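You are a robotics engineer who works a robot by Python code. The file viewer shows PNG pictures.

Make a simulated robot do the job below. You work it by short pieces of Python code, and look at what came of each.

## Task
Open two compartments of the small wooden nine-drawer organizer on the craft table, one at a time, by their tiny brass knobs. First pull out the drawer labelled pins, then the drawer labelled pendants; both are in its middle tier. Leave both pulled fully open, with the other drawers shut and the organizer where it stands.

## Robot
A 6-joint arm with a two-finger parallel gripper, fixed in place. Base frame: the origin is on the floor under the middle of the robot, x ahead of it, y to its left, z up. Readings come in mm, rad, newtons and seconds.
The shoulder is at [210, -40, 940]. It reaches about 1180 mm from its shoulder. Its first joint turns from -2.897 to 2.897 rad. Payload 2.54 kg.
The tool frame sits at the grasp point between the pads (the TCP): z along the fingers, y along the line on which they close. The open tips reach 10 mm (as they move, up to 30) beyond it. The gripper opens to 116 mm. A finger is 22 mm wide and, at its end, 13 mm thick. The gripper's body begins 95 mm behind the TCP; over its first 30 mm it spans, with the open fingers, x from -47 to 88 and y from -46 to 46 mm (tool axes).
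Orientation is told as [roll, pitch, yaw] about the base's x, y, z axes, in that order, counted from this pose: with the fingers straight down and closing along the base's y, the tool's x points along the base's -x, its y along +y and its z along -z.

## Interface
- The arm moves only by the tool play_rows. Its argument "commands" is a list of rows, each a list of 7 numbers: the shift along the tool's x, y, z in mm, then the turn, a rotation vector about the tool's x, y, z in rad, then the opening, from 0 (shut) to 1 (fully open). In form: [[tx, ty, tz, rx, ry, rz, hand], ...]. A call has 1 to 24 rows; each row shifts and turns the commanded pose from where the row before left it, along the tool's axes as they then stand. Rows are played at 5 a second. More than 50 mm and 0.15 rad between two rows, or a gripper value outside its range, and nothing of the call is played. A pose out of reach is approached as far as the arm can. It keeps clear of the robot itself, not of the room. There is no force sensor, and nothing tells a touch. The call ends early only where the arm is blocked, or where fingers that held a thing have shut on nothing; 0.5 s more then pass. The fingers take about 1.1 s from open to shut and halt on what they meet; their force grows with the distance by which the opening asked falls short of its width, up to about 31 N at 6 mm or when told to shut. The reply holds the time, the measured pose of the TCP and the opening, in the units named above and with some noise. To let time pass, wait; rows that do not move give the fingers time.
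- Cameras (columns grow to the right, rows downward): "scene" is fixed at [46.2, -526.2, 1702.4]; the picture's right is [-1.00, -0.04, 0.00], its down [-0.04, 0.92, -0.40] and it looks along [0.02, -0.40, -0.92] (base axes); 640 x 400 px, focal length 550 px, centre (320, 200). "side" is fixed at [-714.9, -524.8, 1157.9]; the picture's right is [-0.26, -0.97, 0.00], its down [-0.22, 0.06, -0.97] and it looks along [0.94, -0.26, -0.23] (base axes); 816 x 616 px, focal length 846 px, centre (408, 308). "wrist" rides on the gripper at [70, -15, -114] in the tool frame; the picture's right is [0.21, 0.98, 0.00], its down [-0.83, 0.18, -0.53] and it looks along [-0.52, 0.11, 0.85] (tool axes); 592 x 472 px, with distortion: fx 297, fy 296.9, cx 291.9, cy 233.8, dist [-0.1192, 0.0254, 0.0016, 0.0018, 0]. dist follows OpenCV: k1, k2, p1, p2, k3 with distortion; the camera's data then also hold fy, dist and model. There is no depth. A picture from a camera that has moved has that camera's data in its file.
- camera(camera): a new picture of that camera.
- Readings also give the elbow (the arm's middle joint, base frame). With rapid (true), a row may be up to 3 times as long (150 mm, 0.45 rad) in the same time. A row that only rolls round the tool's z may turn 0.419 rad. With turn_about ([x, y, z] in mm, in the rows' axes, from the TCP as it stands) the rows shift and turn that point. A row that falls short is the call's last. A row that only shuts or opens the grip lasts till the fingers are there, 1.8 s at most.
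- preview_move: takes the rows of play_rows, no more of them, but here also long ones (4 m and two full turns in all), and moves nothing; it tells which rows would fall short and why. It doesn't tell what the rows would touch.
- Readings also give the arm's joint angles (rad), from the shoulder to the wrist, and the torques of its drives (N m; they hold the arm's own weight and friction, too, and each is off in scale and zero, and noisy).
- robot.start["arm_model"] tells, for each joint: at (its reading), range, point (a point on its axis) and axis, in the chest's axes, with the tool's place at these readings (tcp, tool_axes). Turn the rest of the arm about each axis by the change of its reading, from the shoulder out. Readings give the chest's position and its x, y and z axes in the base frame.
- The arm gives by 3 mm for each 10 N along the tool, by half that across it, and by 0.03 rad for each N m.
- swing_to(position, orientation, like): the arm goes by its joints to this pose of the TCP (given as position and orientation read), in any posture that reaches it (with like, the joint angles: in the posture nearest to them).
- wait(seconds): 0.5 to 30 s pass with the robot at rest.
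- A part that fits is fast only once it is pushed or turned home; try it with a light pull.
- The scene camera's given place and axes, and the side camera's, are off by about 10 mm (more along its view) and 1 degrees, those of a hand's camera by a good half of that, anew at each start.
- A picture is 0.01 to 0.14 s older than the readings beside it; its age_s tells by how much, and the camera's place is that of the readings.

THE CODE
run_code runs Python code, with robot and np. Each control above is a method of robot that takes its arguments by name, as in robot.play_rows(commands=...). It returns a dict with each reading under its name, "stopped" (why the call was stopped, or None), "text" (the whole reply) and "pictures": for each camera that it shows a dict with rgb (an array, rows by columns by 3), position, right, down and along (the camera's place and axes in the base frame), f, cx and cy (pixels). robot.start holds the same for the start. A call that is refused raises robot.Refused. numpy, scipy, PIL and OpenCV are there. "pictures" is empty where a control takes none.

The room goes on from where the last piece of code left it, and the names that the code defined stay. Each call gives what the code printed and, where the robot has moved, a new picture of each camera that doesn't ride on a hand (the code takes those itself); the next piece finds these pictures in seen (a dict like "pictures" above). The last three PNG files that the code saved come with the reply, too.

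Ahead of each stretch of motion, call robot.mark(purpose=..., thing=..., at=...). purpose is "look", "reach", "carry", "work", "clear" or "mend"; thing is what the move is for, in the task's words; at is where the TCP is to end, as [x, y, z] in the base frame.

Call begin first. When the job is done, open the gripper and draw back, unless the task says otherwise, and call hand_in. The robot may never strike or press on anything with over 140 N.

Request:
begin()

```text
The code runs in /workdir/runs/start0.
clock: 0.0
position: [-166.5, -496.2, 1072.0]
orientation: [0.0, 0.0, 0.0]
finger_gap: 116.0
joint angles: [2.264, 0.225, 0.0, 1.716, 0.0, 1.571, -2.264]
joint torques: [-0.18, -16.48, 0.32, -17.29, -0.11, -0.35, 0.18]
elbow: [150.4, -115.1, 1375.6]
chest position: [209.3, -1.5, 938.5]
chest axes: [[1.0, 0.0, -0.0002], [0.0, 1.0, 0.0014], [0.0002, -0.0014, 1.0]]
at 0 s; pictures: scene, side
```

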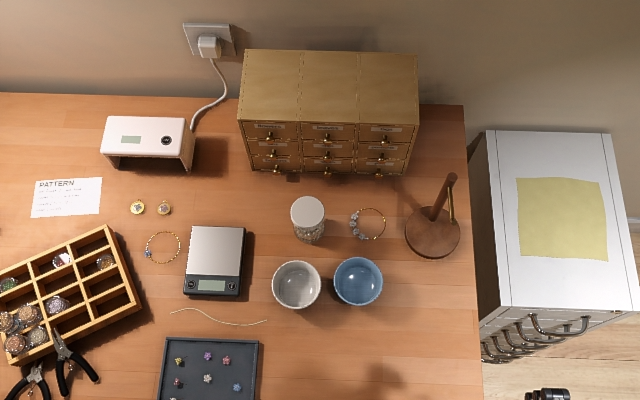

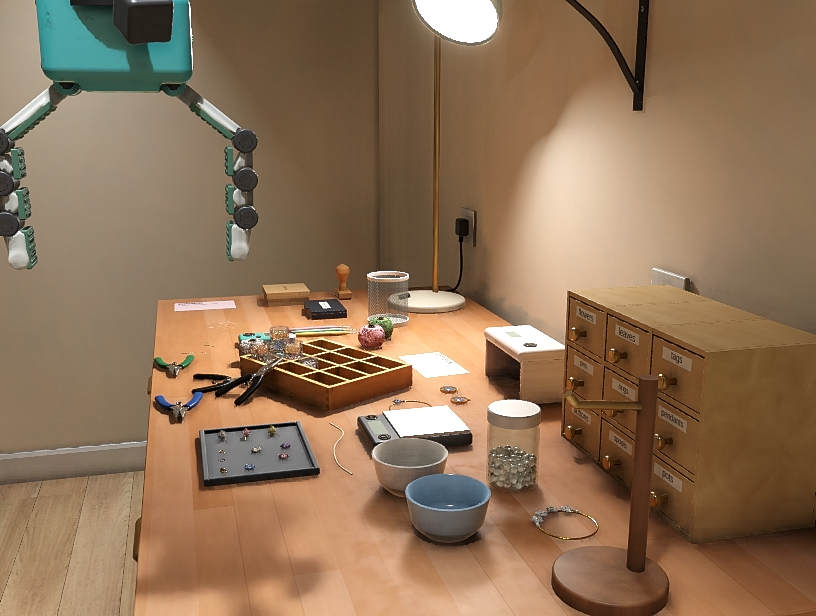

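```python
import cv2
from PIL import Image
print({k:v for k,v in robot.start.items() if k!='pictures'})
P={c:robot.camera(camera=c)['pictures'][c] for c in ['scene','side','wrist']}
for c in P: print(c,{k:v for k,v in P[c].items() if k!='rgb'})
def crop(p,box,s,name):
    im=Image.fromarray(p['rgb'] if isinstance(p,dict) else p).crop(box)
    im.resize((im.width*s,im.height*s),Image.BICUBIC).save(name)
crop(P['scene'],(225,95,435,200),6,'a.png')
crop(P['side'],(545,270,735,560),4,'b.png')
Image.fromarray(P['wrist']['rgb']).save('c.png')
```

```text
{'stopped': None, 'text': 'clock: 0.0\nposition: [-166.5, -496.2, 1072.0]\norientation: [0.0, 0.0, 0.0]\nfinger_gap: 116.0\njoint angles: [2.264, 0.225, 0.0, 1.716, 0.0, 1.571, -2.264]\njoint torques: [-0.18, -16.48, 0.32, -17.29, -0.11, -0.35, 0.18]\nelbow: [150.4, -115.1, 1375.6]\nchest position: [209.3, -1.5, 938.5]\nchest axes: [[1.0, 0.0, -0.0002], [0.0, 1.0, 0.0014], [0.0002, -0.0014, 1.0]]', 'clock': 0.0, 'position': [-166.5, -496.2, 1072.0], 'orientation': [0.0, 0.0, 0.0], 'finger_gap': 116.0, 'joint angles': [2.264, 0.225, 0.0, 1.716, 0.0, 1.571, -2.264], 'joint torques': [-0.18, -16.48, 0.32, -17.29, -0.11, -0.35, 0.18], 'elbow': [150.4, -115.1, 1375.6], 'chest position': [209.3, -1.5, 938.5], 'chest axes': [[1.0, 0.0, -0.0002], [0.0, 1.0, 0.0014], [0.0002, -0.0014, 1.0]], 'arm_model': {'at': [2.26299, 0.22462, 0.0, 1.71548, 0.00017, 1.57045, -2.26282], 'range': [[-2.86234, 2.86234], [-0.90757, 1.46608], [0.0, 0.0], [0.48869, 2.9147], [-2.86234, 2.86234], [-2.00713, 2.00713], [-3.00197, 3.00197]], 'point': [[-0.1, -38.9, -159.2], [-0.2, -38.7, 0.8], [-19.2, -61.4, 131.0], [-63.5, -114.5, 434.9], [-312.8, -415.3, 378.4], [-376.6, -492.3, 378.5], [-376.6, -492.4, 313.5]], 'axis': [[0.0002, -0.0014, -1.0], [0.0, 0.0, 0.0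], [0.0, 0.0, 0.0], [0.0, 0.0, 0.0], [-0.6382, -0.7699, 0.0009], [0.7699, -0.6382, 0.0011], [0.0001, -0.0016, -1.0]], 'slides': [False, False, False, False, False, False, False], 'tcp': [-376.6, -492.7, 133.5], 'tool_axes': [[-1.0, 0.0, -0.0001], [0.0001, 1.0, -0.0016], [0.0001, -0.0016, -1.0]]}}
scene {'position': array([  46.2, -526.2, 1702.4]), 'right': array([-0.999 , -0.0442,  0.    ]), 'down': array([-0.0406,  0.9176, -0.3955]), 'along': array([ 0.0175, -0.3951, -0.9185]), 'f': 549.5, 'cx': 320.0, 'cy': 200.0, 'age_s': 0.082}
side {'position': array([-714.9, -524.8, 1157.9]), 'right': array([-0.2619, -0.9651,  0.    ]), 'down': array([-0.2199,  0.0597, -0.9737]), 'along': array([ 0.9397, -0.255 , -0.2279]), 'f': 846.2, 'cx': 408.0, 'cy': 308.0, 'age_s': 0.084}
wrist {'position': array([-235.5, -511. , 1184.2]), 'right': array([-2.161e-01,  9.764e-01,  5.000e-04]), 'down': array([0.8257, 0.1825, 0.5339]), 'along': array([ 0.5211,  0.1157, -0.8456]), 'f': 297.0, 'cx': 291.9, 'cy': 233.8, 'fy': 296.9, 'dist': array([-0.1192,  0.0254,  0.0016,  0.0018,  0.    ]), 'model': 'radial', 'age_s': 0.03}
at 0 s; pictures: a.png, b.png, c.png
```

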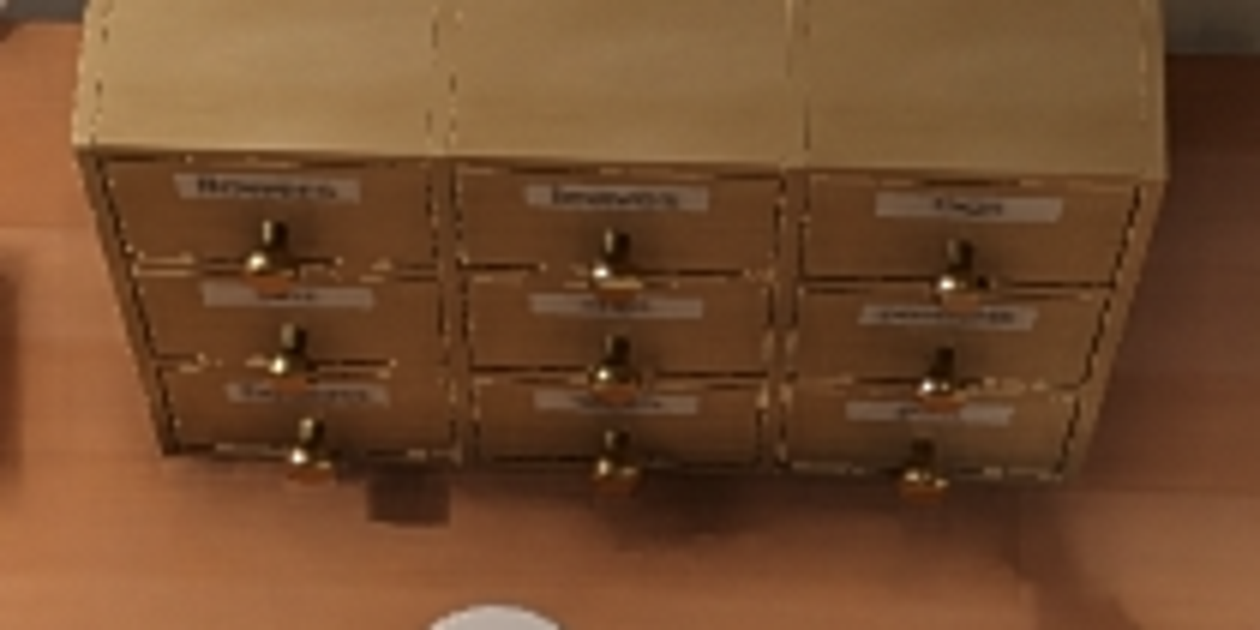

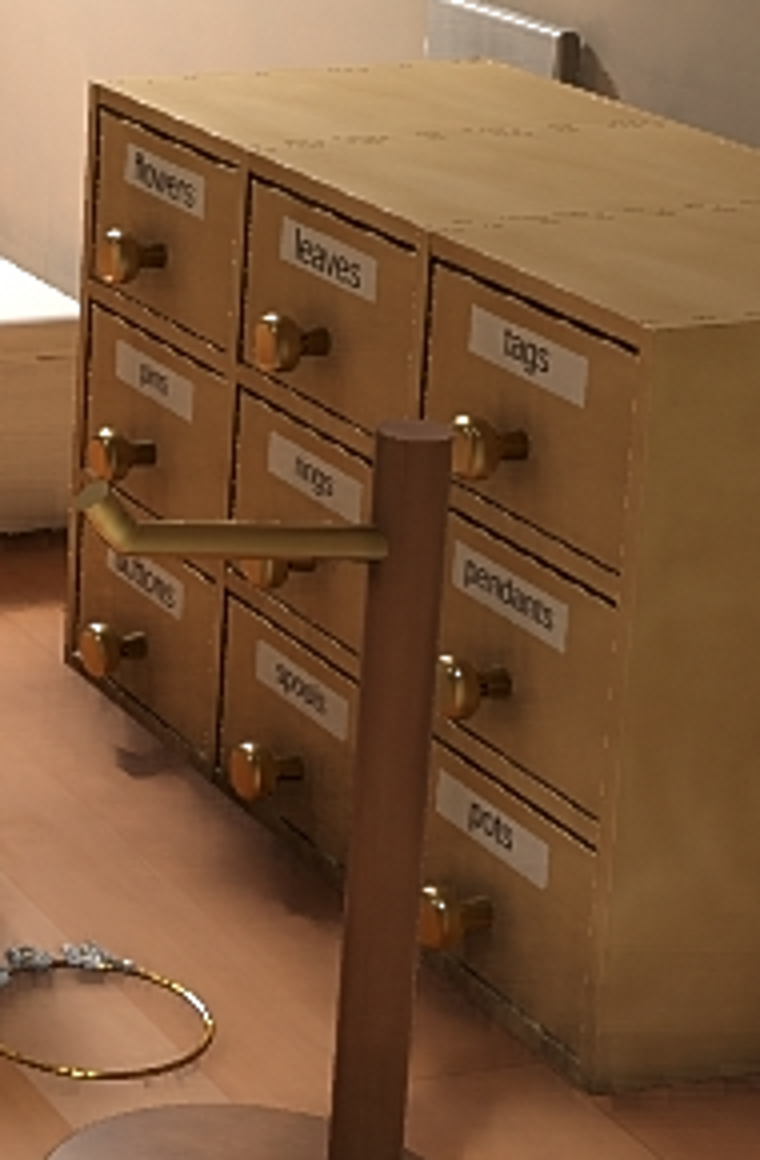

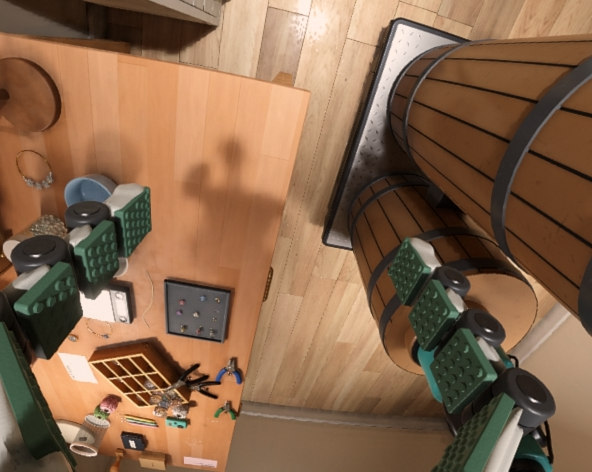

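```python
np.set_printoptions(precision=2,suppress=True,linewidth=160)
def ray(p,uv):
    u,v=uv
    if 'dist' in p:
        K=np.array([[p['f'],0,p['cx']],[0,p['fy'],p['cy']],[0,0,1]])
        x,y=cv2.undistortPointsIter(np.array([[[u,v]]],float),K,np.array(p['dist']),None,None,(3,100,1e-9))[0,0]
    else: x,y=(u-p['cx'])/p['f'],(v-p['cy'])/p['f']
    d=p['along']+x*p['right']+y*p['down']
    return np.array(p['position']),d/np.linalg.norm(d)
def tri(*obs):
    A=np.zeros((3,3));b=np.zeros(3);rs=[ray(p,uv) for p,uv in obs]
    for o,d in rs:
        M=np.eye(3)-np.outer(d,d);A+=M;b+=M@o
    X=np.linalg.solve(A,b)
    return X,[round(float(np.linalg.norm(np.cross(X-o,d))),1) for o,d in rs]
def proj(p,X):
    d=np.atleast_2d(np.array(X,float))-p['position']
    z=d@p['along'];x=d@p['right']/z;y=d@p['down']/z
    if 'dist' in p:
        k1,k2,p1,p2,k3=p['dist'];r=x*x+y*y;g=1+k1*r+k2*r*r
        x,y=x*g+2*p1*x*y+p2*(r+2*x*x),y*g+p1*(r+2*y*y)+2*p2*x*y
    return np.squeeze(np.c_[p['cx']+p['f']*x,p['cy']+p.get('fy',p['f'])*y])
def onz(p,uv,z):
    o,d=ray(p,uv);return o+d*(z-o[2])/d[2]
sc=lambda u,v:(225+u/6,95+v/6); sd=lambda u,v:(545+u/4,270+v/4)
pts={'flowers':(sc(270,268),sd(118,256)),'leaves':(sc(615,278),sd(277,342)),'tags':(sc(962,290),sd(474,447)),
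'pins':(sc(291,368),sd(109,453)),'pend':(sc(940,390),sd(456,687)),'buttons':(sc(311,462),sd(100,650)),'spools':(sc(615,474),sd(252,771)),'pots':(sc(923,483),sd(439,917)),
'TL':(sc(76,146),sd(91,83)),'TR':(sc(1167,178),sd(647,331)),'BL':(sc(163,455),sd(67,660)),'BR':(sc(1078,482),sd(598,1093)),
'jarlid':((307.5,210.5),(514,408)),'posttop':((452.5,176.5),(648.5,377.5)),'bluebowl':((358.5,280.5),(448,492.5)),'graybowl':((296.5,284),(409.5,453)),
'hooktip':((453,222),(568,394)),'standbase':((432,233),(610,573))}
W={}
for k,(a,b) in pts.items():
    W[k],e=tri((P['scene'],a),(P['side'],b));print(k,W[k],e)
crop(P['scene'],(260,150,480,320),5,'a.png')
crop(P['side'],(0,0,280,290),4,'b.png')
crop(P['wrist'],(0,0,592,472),2,'c.png')
```

```text
flowers [ 150.33 -966.15  907.08] [6.4, 6.4]
leaves [  55.76 -966.19  908.19] [6.8, 6.8]
tags [ -38.95 -966.36  909.1 ] [6.7, 6.7]
pins [ 149.26 -966.18  847.46] [6.9, 6.9]
pend [ -39.16 -966.64  848.33] [7.2, 7.2]
buttons [ 147.76 -965.66  786.37] [7.1, 7.1]
spools [  54.04 -965.41  787.17] [7.0, 7.0]
pots [ -40.28 -965.78  788.45] [7.1, 7.1]
TL [ 199.38 -978.63  947.53] [5.9, 5.9]
TR [ -87.45 -977.55  951.25] [7.6, 7.6]
BL [ 197.19 -978.52  762.52] [6.3, 6.3]
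BR [ -90.95 -979.03  765.98] [7.4, 7.4]
jarlid [  84.1  -866.2   848.63] [6.8, 6.8]
posttop [-135.7  -890.33  949.93] [6.9, 6.9]
bluebowl [  -6.38 -762.62  804.31] [6.1, 6.1]
graybowl [  96.64 -752.5   803.56] [5.8, 5.8]
hooktip [-135.22 -819.76  941.63] [6.7, 6.7]
standbase [-137.11 -863.5   778.06] [4.9, 4.9]
at 0 s; pictures: a.png, b.png, c.png
```

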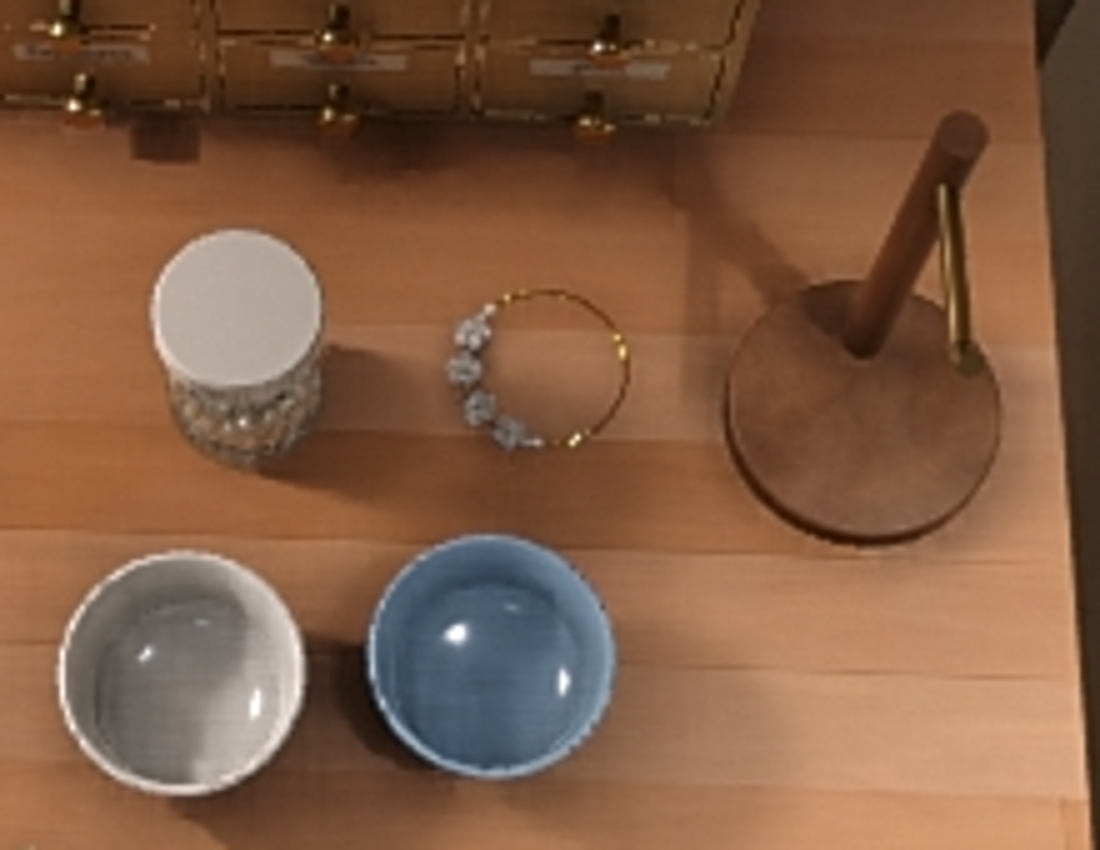

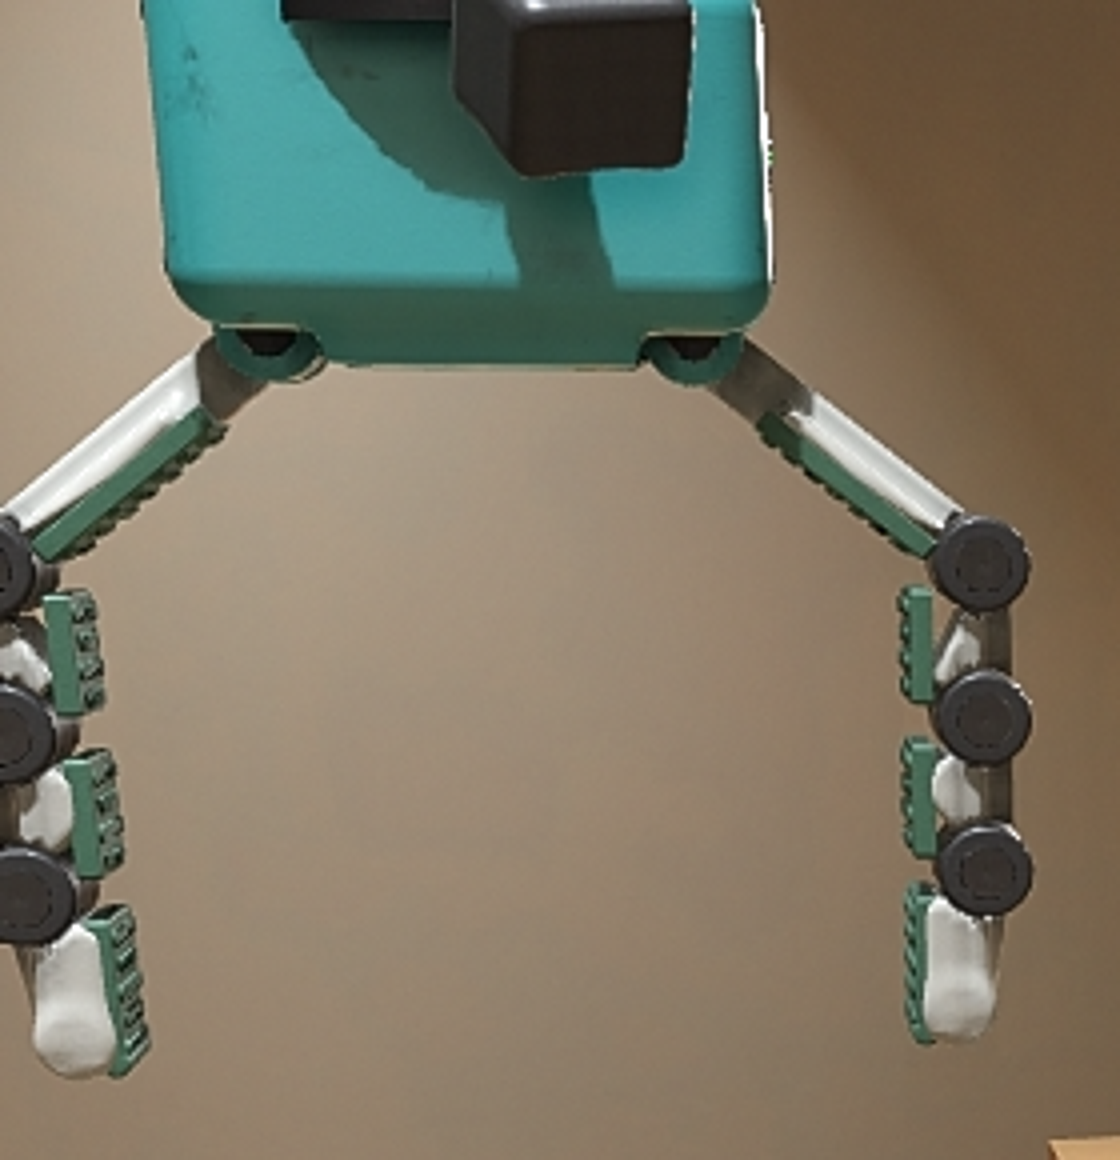

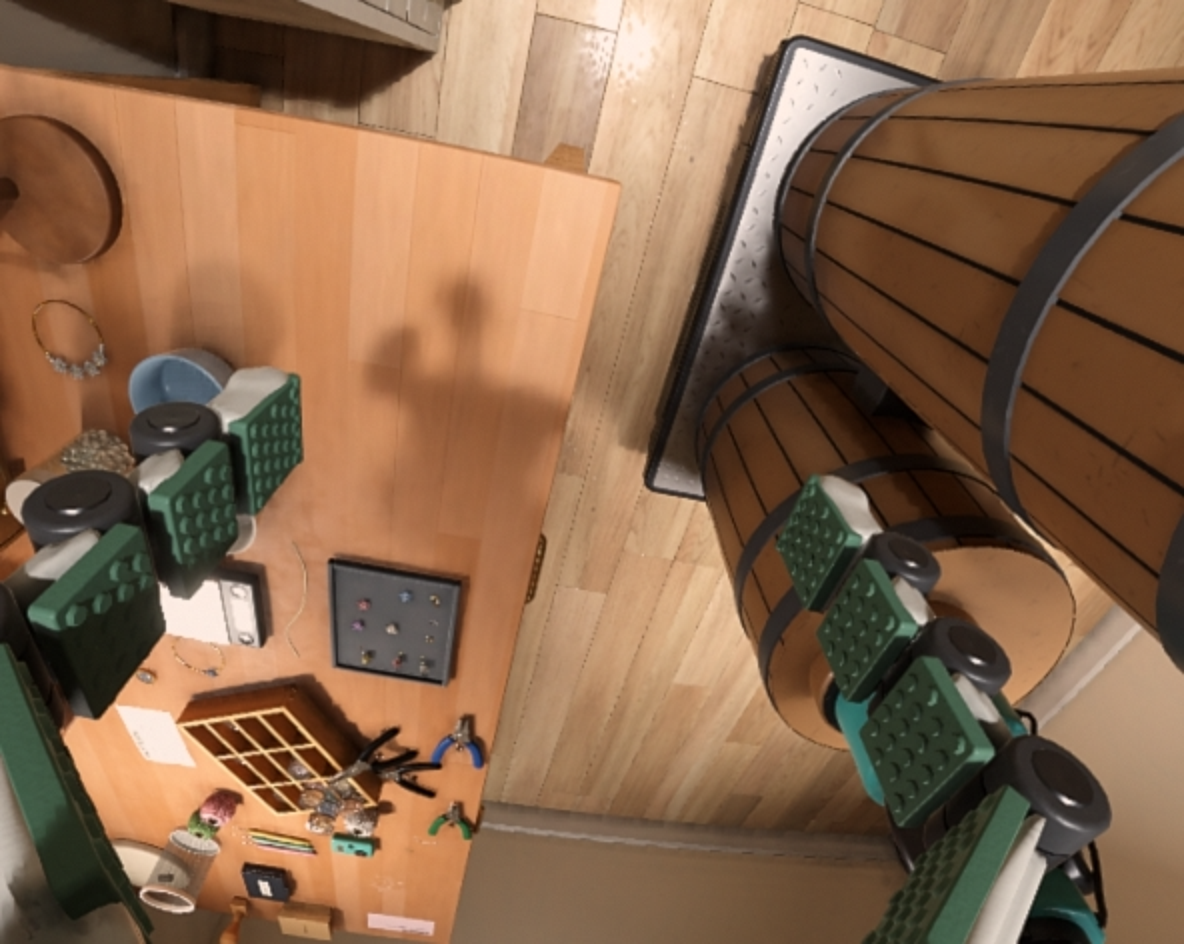

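```python
from scipy.spatial.transform import Rotation as Rot, Slerp
R0=np.diag([-1.,1,-1])
def Rof(o): return Rot.from_euler('xyz',o).as_matrix()@R0
th=np.radians(42)
Rg=Rof([0,np.pi/2-th,np.pi/2]);print(Rg)
cmd={'p':np.array(robot.start['position']),'R':Rof(robot.start['orientation']),'g':1.0}
def rows_for(poses):
    p,R=cmd['p'],cmd['R'];rows=[]
    for q,Q,g in poses:
        rows.append([*map(float,R.T@(q-p)),*map(float,Rot.from_matrix(R.T@Q).as_rotvec()),float(g)]);p,R=q,Q
    return rows
LOG=[]
def play(poses):
    r=robot.play_rows(commands=rows_for(poses))
    cmd['p'],cmd['R'],cmd['g']=np.array(poses[-1][0],float),poses[-1][1],poses[-1][2]
    LOG.append((cmd['p'].copy(),r))
    print('stopped',r['stopped'],'t',r['clock'],'pos',r['position'],'err',np.array(r['position'])-cmd['p'],'ori',r['orientation'],'gap',r['finger_gap'],'\n q',r['joint angles'],'tau',r['joint torques'])
    return r
def ease(n,a=0.25):
    t=np.linspace(0,1,2001);v=np.minimum(1,np.minimum(t,1-t)/a);s=np.cumsum(v);s/=s[-1]
    return np.interp(np.arange(1,n+1)/n,t,s)
def line(p,n,R=None,g=None,ctrl=None):
    p=np.array(p,float);R=cmd['R'] if R is None else R;g=cmd['g'] if g is None else g
    sl=Slerp([0,1],Rot.from_matrix([cmd['R'],R]));out=[]
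    for s in ease(n):
        s=min(s,1);c=[cmd['p']]+[np.array(x,float) for x in (ctrl or [])]+[p]
        while len(c)>1:c=[(1-s)*a+s*b for a,b in zip(c,c[1:])]
        out.append((c[0],sl(s).as_matrix(),cmd['g']+(g-cmd['g'])*min(1,s*1.5)))
    return out
print('back corners',onz(P['scene'],(244,49),948),onz(P['scene'],(417,54),951),onz(P['scene'],sc(76,146),948),onz(P['scene'],sc(1167,178),951))
pre=W['pins']-Rg[:,2]*125
path=line(pre,18,Rg,34/116)
rw=rows_for(path);print(pre,np.array(rw))
print(robot.preview_move(commands=rw)['text'])
```

```text
[[-0.   -1.   -0.  ]
 [-0.67  0.   -0.74]
 [ 0.74  0.   -0.67]]
back corners [  201.61 -1123.46   948.  ] [  -90.57 -1123.6    951.  ] [ 198.01 -984.9   948.  ] [ -91.01 -986.02  951.  ]
[ 149.26 -873.29  931.1 ] [[ -2.62  -3.13   1.17   0.01   0.01  -0.01   0.99]
 [ -7.72  -9.41   3.5    0.02   0.02  -0.04   0.96]
 [-12.38 -16.04   5.88   0.03   0.03  -0.06   0.92]
 [-16.16 -23.23   8.39   0.04   0.04  -0.08   0.86]
 [-18.07 -30.24  10.87   0.05   0.05  -0.11   0.78]
 [-15.76 -32.36  11.86   0.05   0.05  -0.11   0.71]
 [-12.77 -33.32  12.77   0.05   0.05  -0.11   0.63]
 [ -9.76 -33.9   13.85   0.05   0.05  -0.11   0.55]
 [ -6.75 -34.1   15.1    0.05   0.05  -0.11   0.47]
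 [ -3.81 -33.91  16.49   0.05   0.05  -0.11   0.39]
 [ -0.98 -33.33  18.01   0.05   0.05  -0.11   0.31]
 [  1.69 -32.38  19.62   0.05   0.05  -0.11   0.29]
 [  4.15 -31.07  21.3    0.05   0.05  -0.11   0.29]
 [  6.19 -28.59  22.38   0.05   0.05  -0.11   0.29]
 [  6.42 -21.37  19.2    0.04   0.04  -0.08   0.29]
 [  5.3  -14.31  14.45   0.03   0.03  -0.06   0.29]
 [  3.45  -8.14   8.97   0.02   0.02  -0.04   0.29]
 [  1.19  -2.61   3.03   0.01   0.01  -0.01   0.29]]
would fall short: row 14, 15, 16, 18 (row 14: joint 6 at its end (1 is at the shoulder); short by 9.0 mm and 0.035 rad; another posture of the arm reaches the last pose)
at 0 s; pictures: scene, side
```

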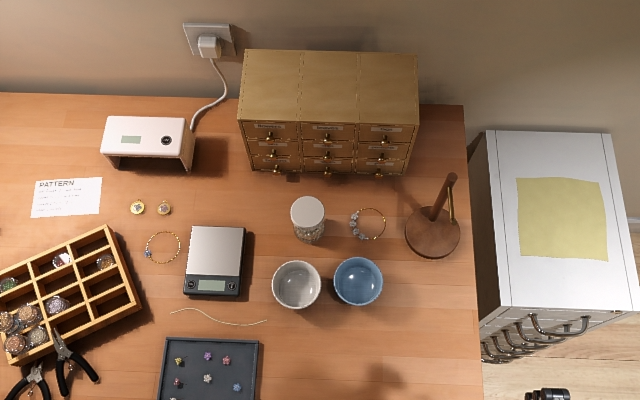

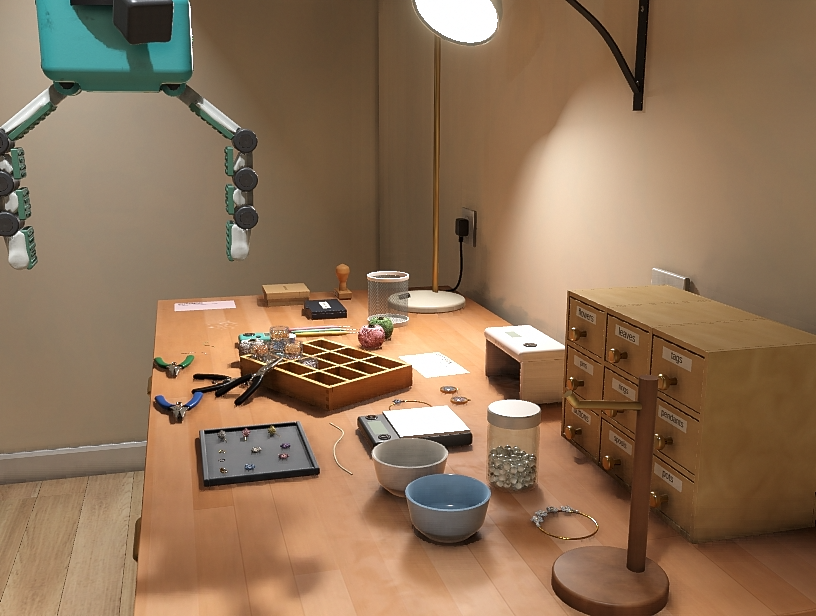

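```python
from scipy.optimize import least_squares
am=robot.start['arm_model'];Cp=np.array(robot.start['chest position']);CR=np.array(robot.start['chest axes']).T
ax=np.array(am['axis']);print(ax)
for i in (1,3):
    if np.linalg.norm(ax[i])<.5: ax[i]=ax[5]
pt=np.array(am['point']);at=np.array(am['at']);rng=np.array(am['range'])
def fk(q,all=False):
    R=np.eye(3);t=np.zeros(3);js=[]
    for i in range(7):
        js.append(CR@(R@pt[i]+t)+Cp)
        if i==2: continue
        Ri=Rot.from_rotvec(ax[i]*(q[i]-at[i])).as_matrix()
        t=t+R@(pt[i]-Ri@pt[i]);R=R@Ri
    p=CR@(R@np.array(am['tcp'])+t)+Cp;Q=CR@R@np.array(am['tool_axes']).T
    return (p,Q,js) if all else (p,Q)
idx=[0,1,3,4,5,6]
def ik(p,R,q0):
    def f(x):
        q=np.zeros(7);q[idx]=x;a,b=fk(q);return np.r_[a-p,300*Rot.from_matrix(b.T@R).as_rotvec()]
    s=least_squares(f,np.array(q0)[idx]);q=np.zeros(7);q[idx]=s.x;return q
for deg in (20,25,30,35,42,50):
    R=Rof([0,np.pi/2-np.radians(deg),np.pi/2]);print('pitch',deg)
    for k in ('pins','pend'):
        for nm,p in (('pre',W[k]-R[:,2]*125),('grip',W[k]-R[:,2]*22),('out',W[k]-R[:,2]*22+[0,110,0])):
            print('  ',k,nm,ik(p,R,[1.7,.6,0,1.5,-.5,.4,3]))
```

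```text
[[ 0.   -0.   -1.  ]
 [ 0.    0.    0.  ]
 [ 0.    0.    0.  ]
 [ 0.    0.    0.  ]
 [-0.64 -0.77  0.  ]
 [ 0.77 -0.64  0.  ]
 [ 0.   -0.   -1.  ]]
pitch 20
   pins pre [ 1.67  0.54  0.    2.06 -0.31 -0.33  3.4 ]
   pins grip [ 1.66  0.76  0.    1.79 -0.32 -0.26  3.42]
   pins out [ 1.68  0.58  0.    2.1  -0.26 -0.4   3.34]
   pend pre [ 1.98  0.62  0.    1.93 -1.05 -0.44  4.  ]
   pend grip [ 1.92  0.83  0.    1.65 -1.11 -0.37  4.1 ]
   pend out [ 1.98  0.66  0.    1.96 -0.94 -0.49  3.88]
pitch 25
   pins pre [ 1.67  0.52  0.    2.02 -0.53 -0.18  3.62]
   pins grip [ 1.66  0.74  0.    1.76 -0.59 -0.14  3.69]
   pins out [ 1.67  0.56  0.    2.07 -0.36 -0.27  3.45]
   pend pre [ 1.97  0.6   0.    1.89 -1.37 -0.37  4.32]
   pend grip [ 1.92  0.81  0.    1.62 -1.46 -0.32  4.44]
   pend out [ 1.98  0.64  0.    1.94 -1.17 -0.4   4.1 ]
pitch 30
   pins pre [1.67 0.5  0.   1.97 1.62 0.09 1.47]
   pins grip [1.66 0.73 0.   1.72 1.39 0.08 1.71]
   pins out [ 1.67  0.54  0.    2.04 -0.65 -0.15  3.73]
   pend pre [1.96 0.59 0.   1.83 1.35 0.34 1.6 ]
   pend grip [1.91 0.81 0.   1.58 1.26 0.31 1.72]
   pend out [ 1.97  0.62  0.    1.91 -1.49 -0.35  4.42]
pitch 35
   pins pre [1.67 0.5  0.   1.91 0.49 0.17 2.6 ]
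   pins grip [1.66 0.73 0.   1.68 0.44 0.16 2.66]
   pins out [1.67 0.53 0.   2.   1.36 0.08 1.73]
   pend pre [1.95 0.58 0.   1.77 0.95 0.38 2.  ]
   pend grip [1.91 0.81 0.   1.54 0.88 0.36 2.09]
   pend out [ 1.96  0.61  0.    1.87 -1.88 -0.34  4.81]
pitch 42
   pins pre [1.66 0.51 0.   1.8  0.19 0.37 2.9 ]
   pins grip [1.65 0.74 0.   1.6  0.18 0.34 2.91]
   pins out [1.67 0.53 0.   1.94 0.34 0.22 2.75]
   pend pre [1.94 0.6  0.   1.67 0.57 0.51 2.38]
   pend grip [1.9  0.82 0.   1.46 0.54 0.48 2.43]
   pend out [1.95 0.61 0.   1.8  0.79 0.4  2.13]
pitch 50
   pins pre [1.66 0.55 0.   1.66 0.1  0.6  2.99]
   pins grip [1.65 0.77 0.   1.49 0.1  0.56 3.  ]
   pins out [1.66 0.55 0.   1.85 0.15 0.42 2.94]
   pend pre [1.92 0.64 0.   1.52 0.34 0.71 2.61]
   pend grip [1.89 0.85 0.   1.35 0.33 0.67 2.63]
   pend out [1.94 0.63 0.   1.72 0.46 0.55 2.46]
at 0 s; pictures: none, as the robot has not moved
```

```python
th=np.radians(45)
Rg=Rof([0,-(np.pi/2-th),-np.pi/2]);print(Rg)
for k in ('pins','pend'):
    for nm,p in (('pre',W[k]-Rg[:,2]*125),('grip',W[k]-Rg[:,2]*22),('out',W[k]-Rg[:,2]*22+[0,110,0])):
        q=ik(p,Rg,[1.7,.6,0,1.5,.2,.4,0]);print('  ',k,nm,p,q,'low corner',p+Rg@[88,-15,-95],'elbow',fk(q,True)[2][3])
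pre=W['pins']-Rg[:,2]*115
path=line(pre,18,Rg,34/116,ctrl=[pre-Rg[:,2]*110])
rw=rows_for(path);print(pre,np.linalg.norm(np.array(rw)[:,:3],axis=1),np.linalg.norm(np.array(rw)[:,3:6],axis=1))
q=robot.start['joint angles']
for p,R,g in path:
    q=ik(p,R,q);print(p,q,p+R@[88,-15,-95])
print(robot.preview_move(commands=rw)['text'])
```

```text
[[-0.    1.    0.  ]
 [ 0.71  0.   -0.71]
 [-0.71  0.   -0.71]]
   pins pre [ 149.26 -877.79  935.85] [ 1.66  0.52  0.    1.75  0.15  0.46 -0.19] low corner [ 134.26 -748.39  940.8 ] elbow [ 189.21 -262.02 1324.75]
   pins grip [ 149.26 -950.63  863.01] [ 1.65  0.75  0.    1.56  0.14  0.42 -0.19] low corner [ 134.26 -821.22  867.96] elbow [ 184.72 -341.61 1266.01]
   pins out [ 149.26 -840.63  863.01] [ 1.67  0.54  0.    1.91  0.23  0.29 -0.29] low corner [ 134.26 -711.22  867.96] elbow [ 187.6  -266.42 1322.09]
   pend pre [ -39.16 -878.25  936.72] [ 1.93  0.61  0.    1.62  0.47  0.58 -0.66] low corner [ -54.16 -748.85  941.67] elbow [ 119.83 -279.5  1303.9 ]
   pend grip [ -39.16 -951.08  863.89] [ 1.9   0.83  0.    1.42  0.45  0.55 -0.62] low corner [ -54.16 -821.68  868.84] elbow [ 104.53 -351.16 1240.21]
   pend out [ -39.16 -841.08  863.89] [ 1.95  0.62  0.    1.77  0.64  0.45 -0.86] low corner [ -54.16 -711.68  868.84] elbow [ 114.25 -280.22 1302.01]
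[ 149.26 -884.86  928.78] [ 7.41 21.79 35.24 47.14 55.33 52.79 48.67 44.59 40.56 36.59 32.7  28.94 25.35 21.43 15.11  9.85  5.58  1.8 ] [0.01 0.04 0.07 0.1  0.12 0.13 0.13 0.13 0.13 0.13 0.13 0.13 0.13 0.12 0.1  0.07 0.04 0.01]
[-161.28 -501.35 1070.91] [ 2.25  0.23  0.    1.71  0.01  1.57 -2.24] [-249.94 -514.78 1165.53]
[-145.96 -516.51 1067.66] [ 2.22  0.23  0.    1.71  0.03  1.56 -2.17] [-236.46 -525.22 1161.09]
[-121.32 -541.11 1062.21] [ 2.18  0.24  0.    1.71  0.06  1.54 -2.07] [-214.44 -541.87 1153.43]
[ -88.65 -574.2  1054.51] [ 2.12  0.26  0.    1.71  0.11  1.5  -1.93] [-184.53 -563.71 1142.21]
[ -50.79 -613.36 1044.78] [ 2.06  0.28  0.    1.71  0.16  1.44 -1.77] [-148.56 -588.74 1127.42]
[ -15.29 -651.09 1034.64] [ 2.    0.3   0.    1.71  0.21  1.37 -1.61] [-113.19 -612.08 1111.38]
[  16.75 -686.26 1024.37] [ 1.94  0.33  0.    1.71  0.24  1.29 -1.46] [ -79.44 -633.24 1094.59]
[  45.32 -718.88 1013.97] [ 1.9   0.35  0.    1.71  0.27  1.2  -1.32] [ -47.34 -652.44 1077.16]
[  70.43 -748.94 1003.42] [ 1.85  0.38  0.    1.71  0.3   1.11 -1.19] [ -16.94 -669.89 1059.21]
[  92.07 -776.44  992.75] [ 1.81  0.4   0.    1.71  0.31  1.01 -1.06] [  11.66 -685.8  1040.85]
[ 110.24 -801.38  981.93] [ 1.78  0.43  0.    1.71  0.32  0.91 -0.93] [  38.36 -700.36 1022.2 ]
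[ 124.96 -823.76  970.99] [ 1.75  0.45  0.    1.71  0.31  0.81 -0.8 ] [  63.02 -713.73 1003.4 ]
[ 136.2  -843.59  959.9 ] [ 1.72  0.48  0.    1.72  0.3   0.71 -0.66] [  85.47 -726.06  984.57]
[ 143.81 -860.4   949.  ] [ 1.7   0.5   0.    1.73  0.27  0.61 -0.51] [ 105.01 -737.16  966.36]
[ 147.54 -872.1   940.2 ] [ 1.68  0.52  0.    1.73  0.23  0.54 -0.38] [ 118.89 -745.48  951.95]
[ 148.92 -879.52  933.86] [ 1.67  0.53  0.    1.73  0.19  0.49 -0.28] [ 127.79 -751.12  941.77]
[ 149.24 -883.58  930.04] [ 1.66  0.54  0.    1.74  0.16  0.46 -0.22] [ 132.7  -754.4   935.72]
[ 149.26 -884.86  928.78] [ 1.66  0.55  0.    1.74  0.15  0.45 -0.19] [ 134.26 -755.46  933.73]
every row is in reach
at 0 s; pictures: scene, side
```

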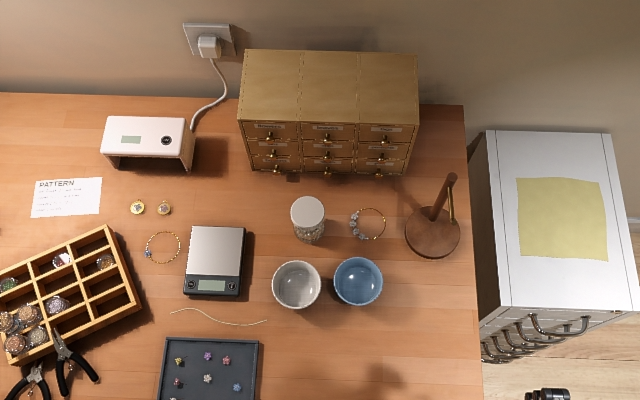

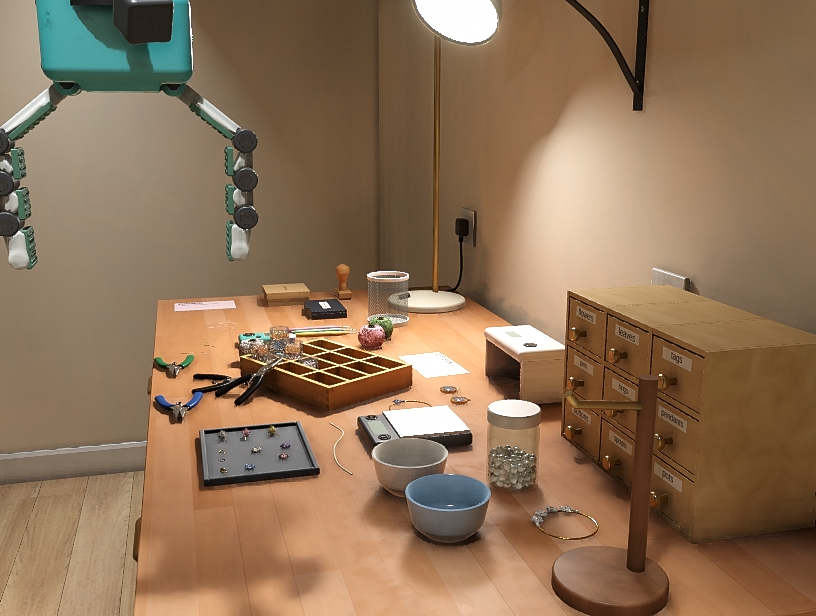

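```python
def snap(c,n=4):
    ps=[robot.camera(camera=c)['pictures'][c] for _ in range(n)]
    p=dict(ps[-1]);p['rgb']=np.mean([x['rgb'] for x in ps],0).round().astype(np.uint8)
    for k in ('position','right','down','along'):p[k]=np.mean([x[k] for x in ps],0)
    return p
def snapall(): return {c:snap(c) for c in ('scene','side','wrist')}
S0=snapall()
path=line(pre,21,Rg,34/116,ctrl=[pre-Rg[:,2]*110])
robot.mark(purpose='reach',thing='brass knob of the drawer labelled pins',at=[float(x) for x in pre])
r=play(path)
S1=snapall()
crop(S1['wrist'],(0,0,592,472),2,'c.png')
crop(S1['side'],(400,250,720,530),4,'b.png')
```

```text
stopped None t 5.2 pos [149.5, -882.4, 928.6] err [ 0.24  2.46 -0.18] ori [0.0, -0.785, -1.568] gap 34.0 
 q [1.663, 0.564, 0.0, 2.138, 0.094, 0.789, -0.133] tau [-0.2, -23.11, 0.47, -17.35, 0.03, -1.4, 0.21]
at 5 s; pictures: scene, side, c.png, b.png
```

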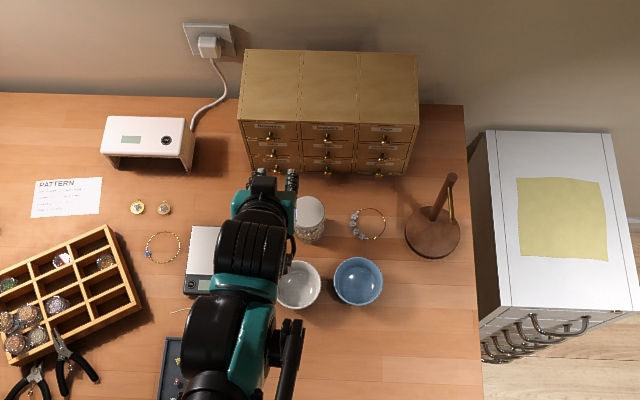

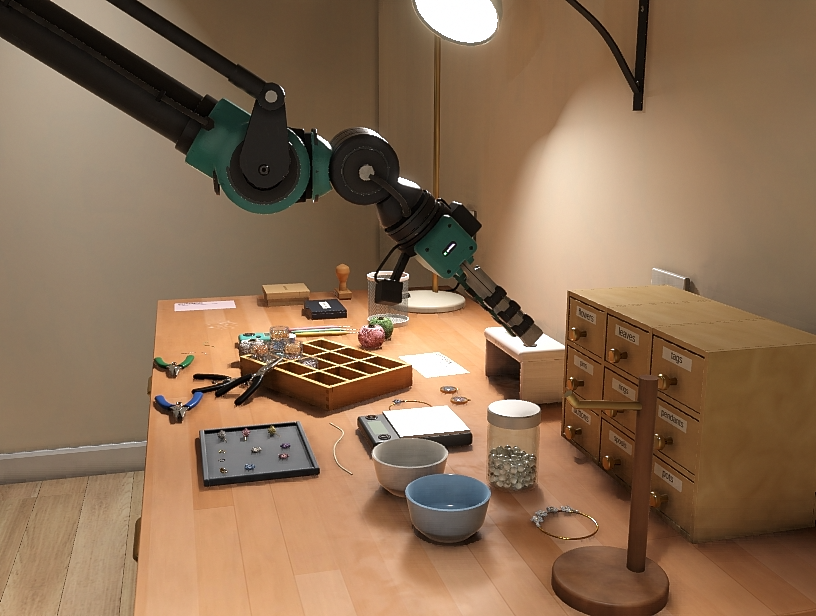

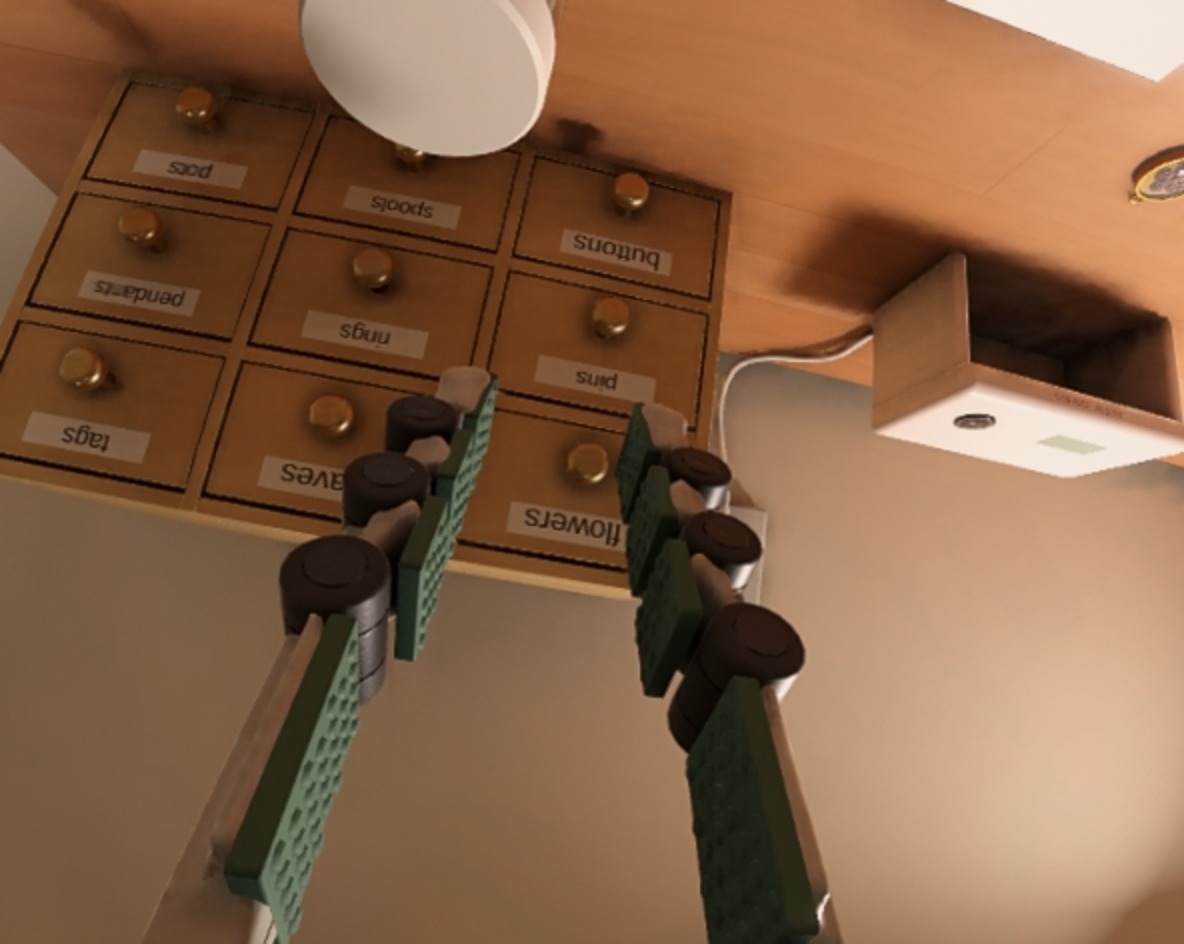

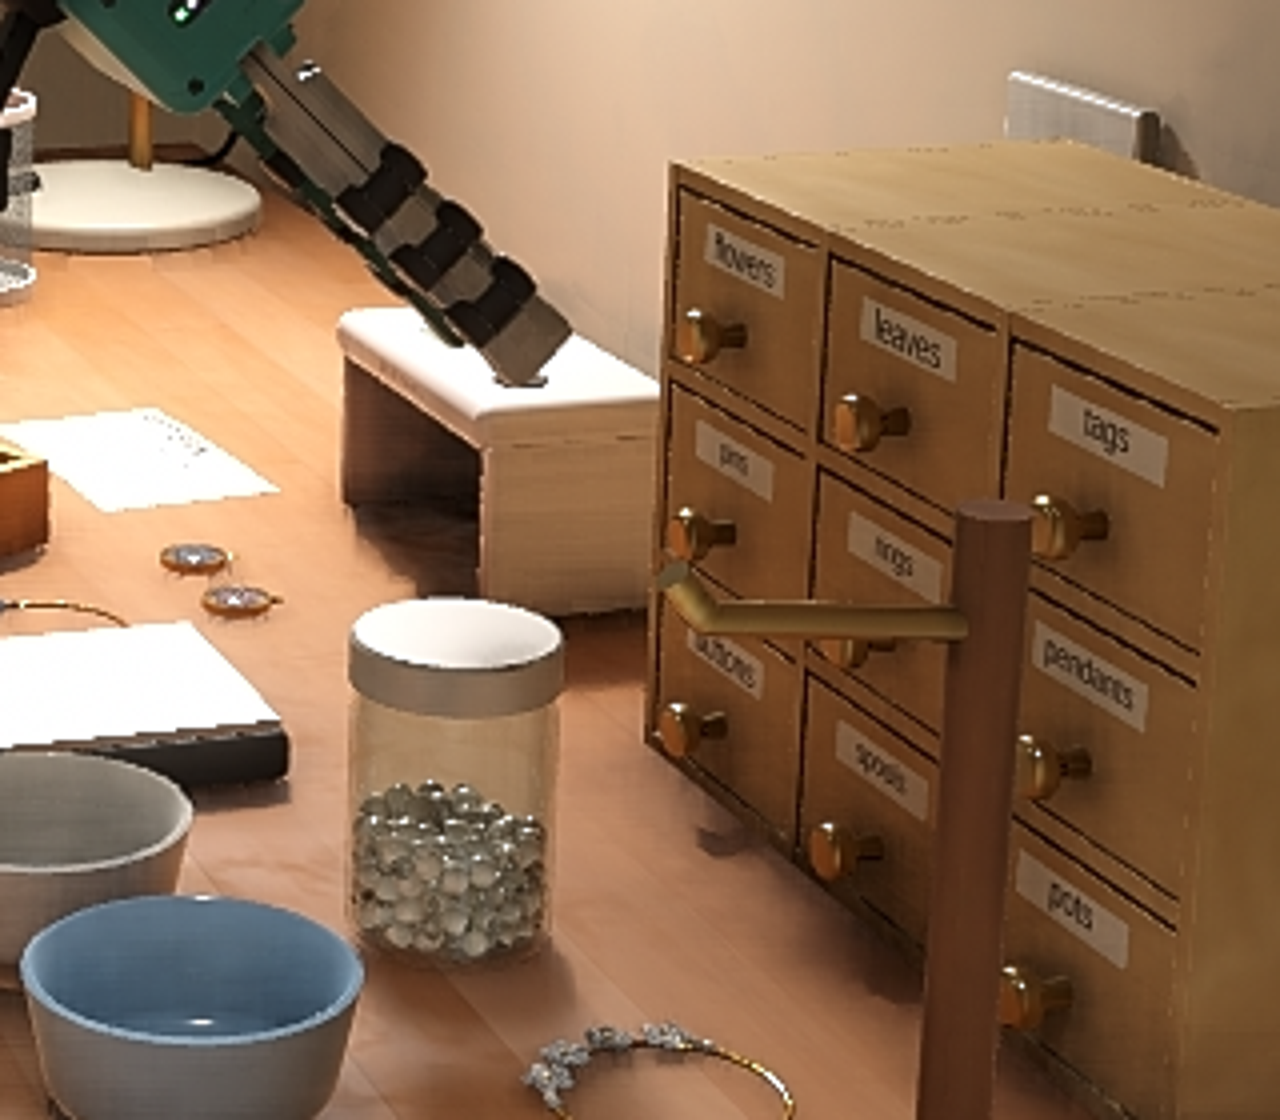

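```python
crop(S1['wrist'],(180,60,400,260),6,'a.png')
crop(S1['side'],(460,270,620,430),8,'b.png')
crop(S1['scene'],(225,110,345,250),9,'c.png')
for _ in range(4):
    rr=robot.camera(camera='wrist');print({k:v for k,v in rr.items() if k not in('pictures',)}, rr['pictures']['wrist']['position'])
```

```text
{'stopped': None, 'text': 'taken', 'taken': ''} [ 133.7 -754.2  959.4]
{'stopped': None, 'text': 'taken', 'taken': ''} [ 133.7 -754.2  959.4]
{'stopped': None, 'text': 'taken', 'taken': ''} [ 133.7 -754.2  959.4]
{'stopped': None, 'text': 'taken', 'taken': ''} [ 133.7 -754.2  959.4]
at 5 s; pictures: a.png, b.png, c.png
```

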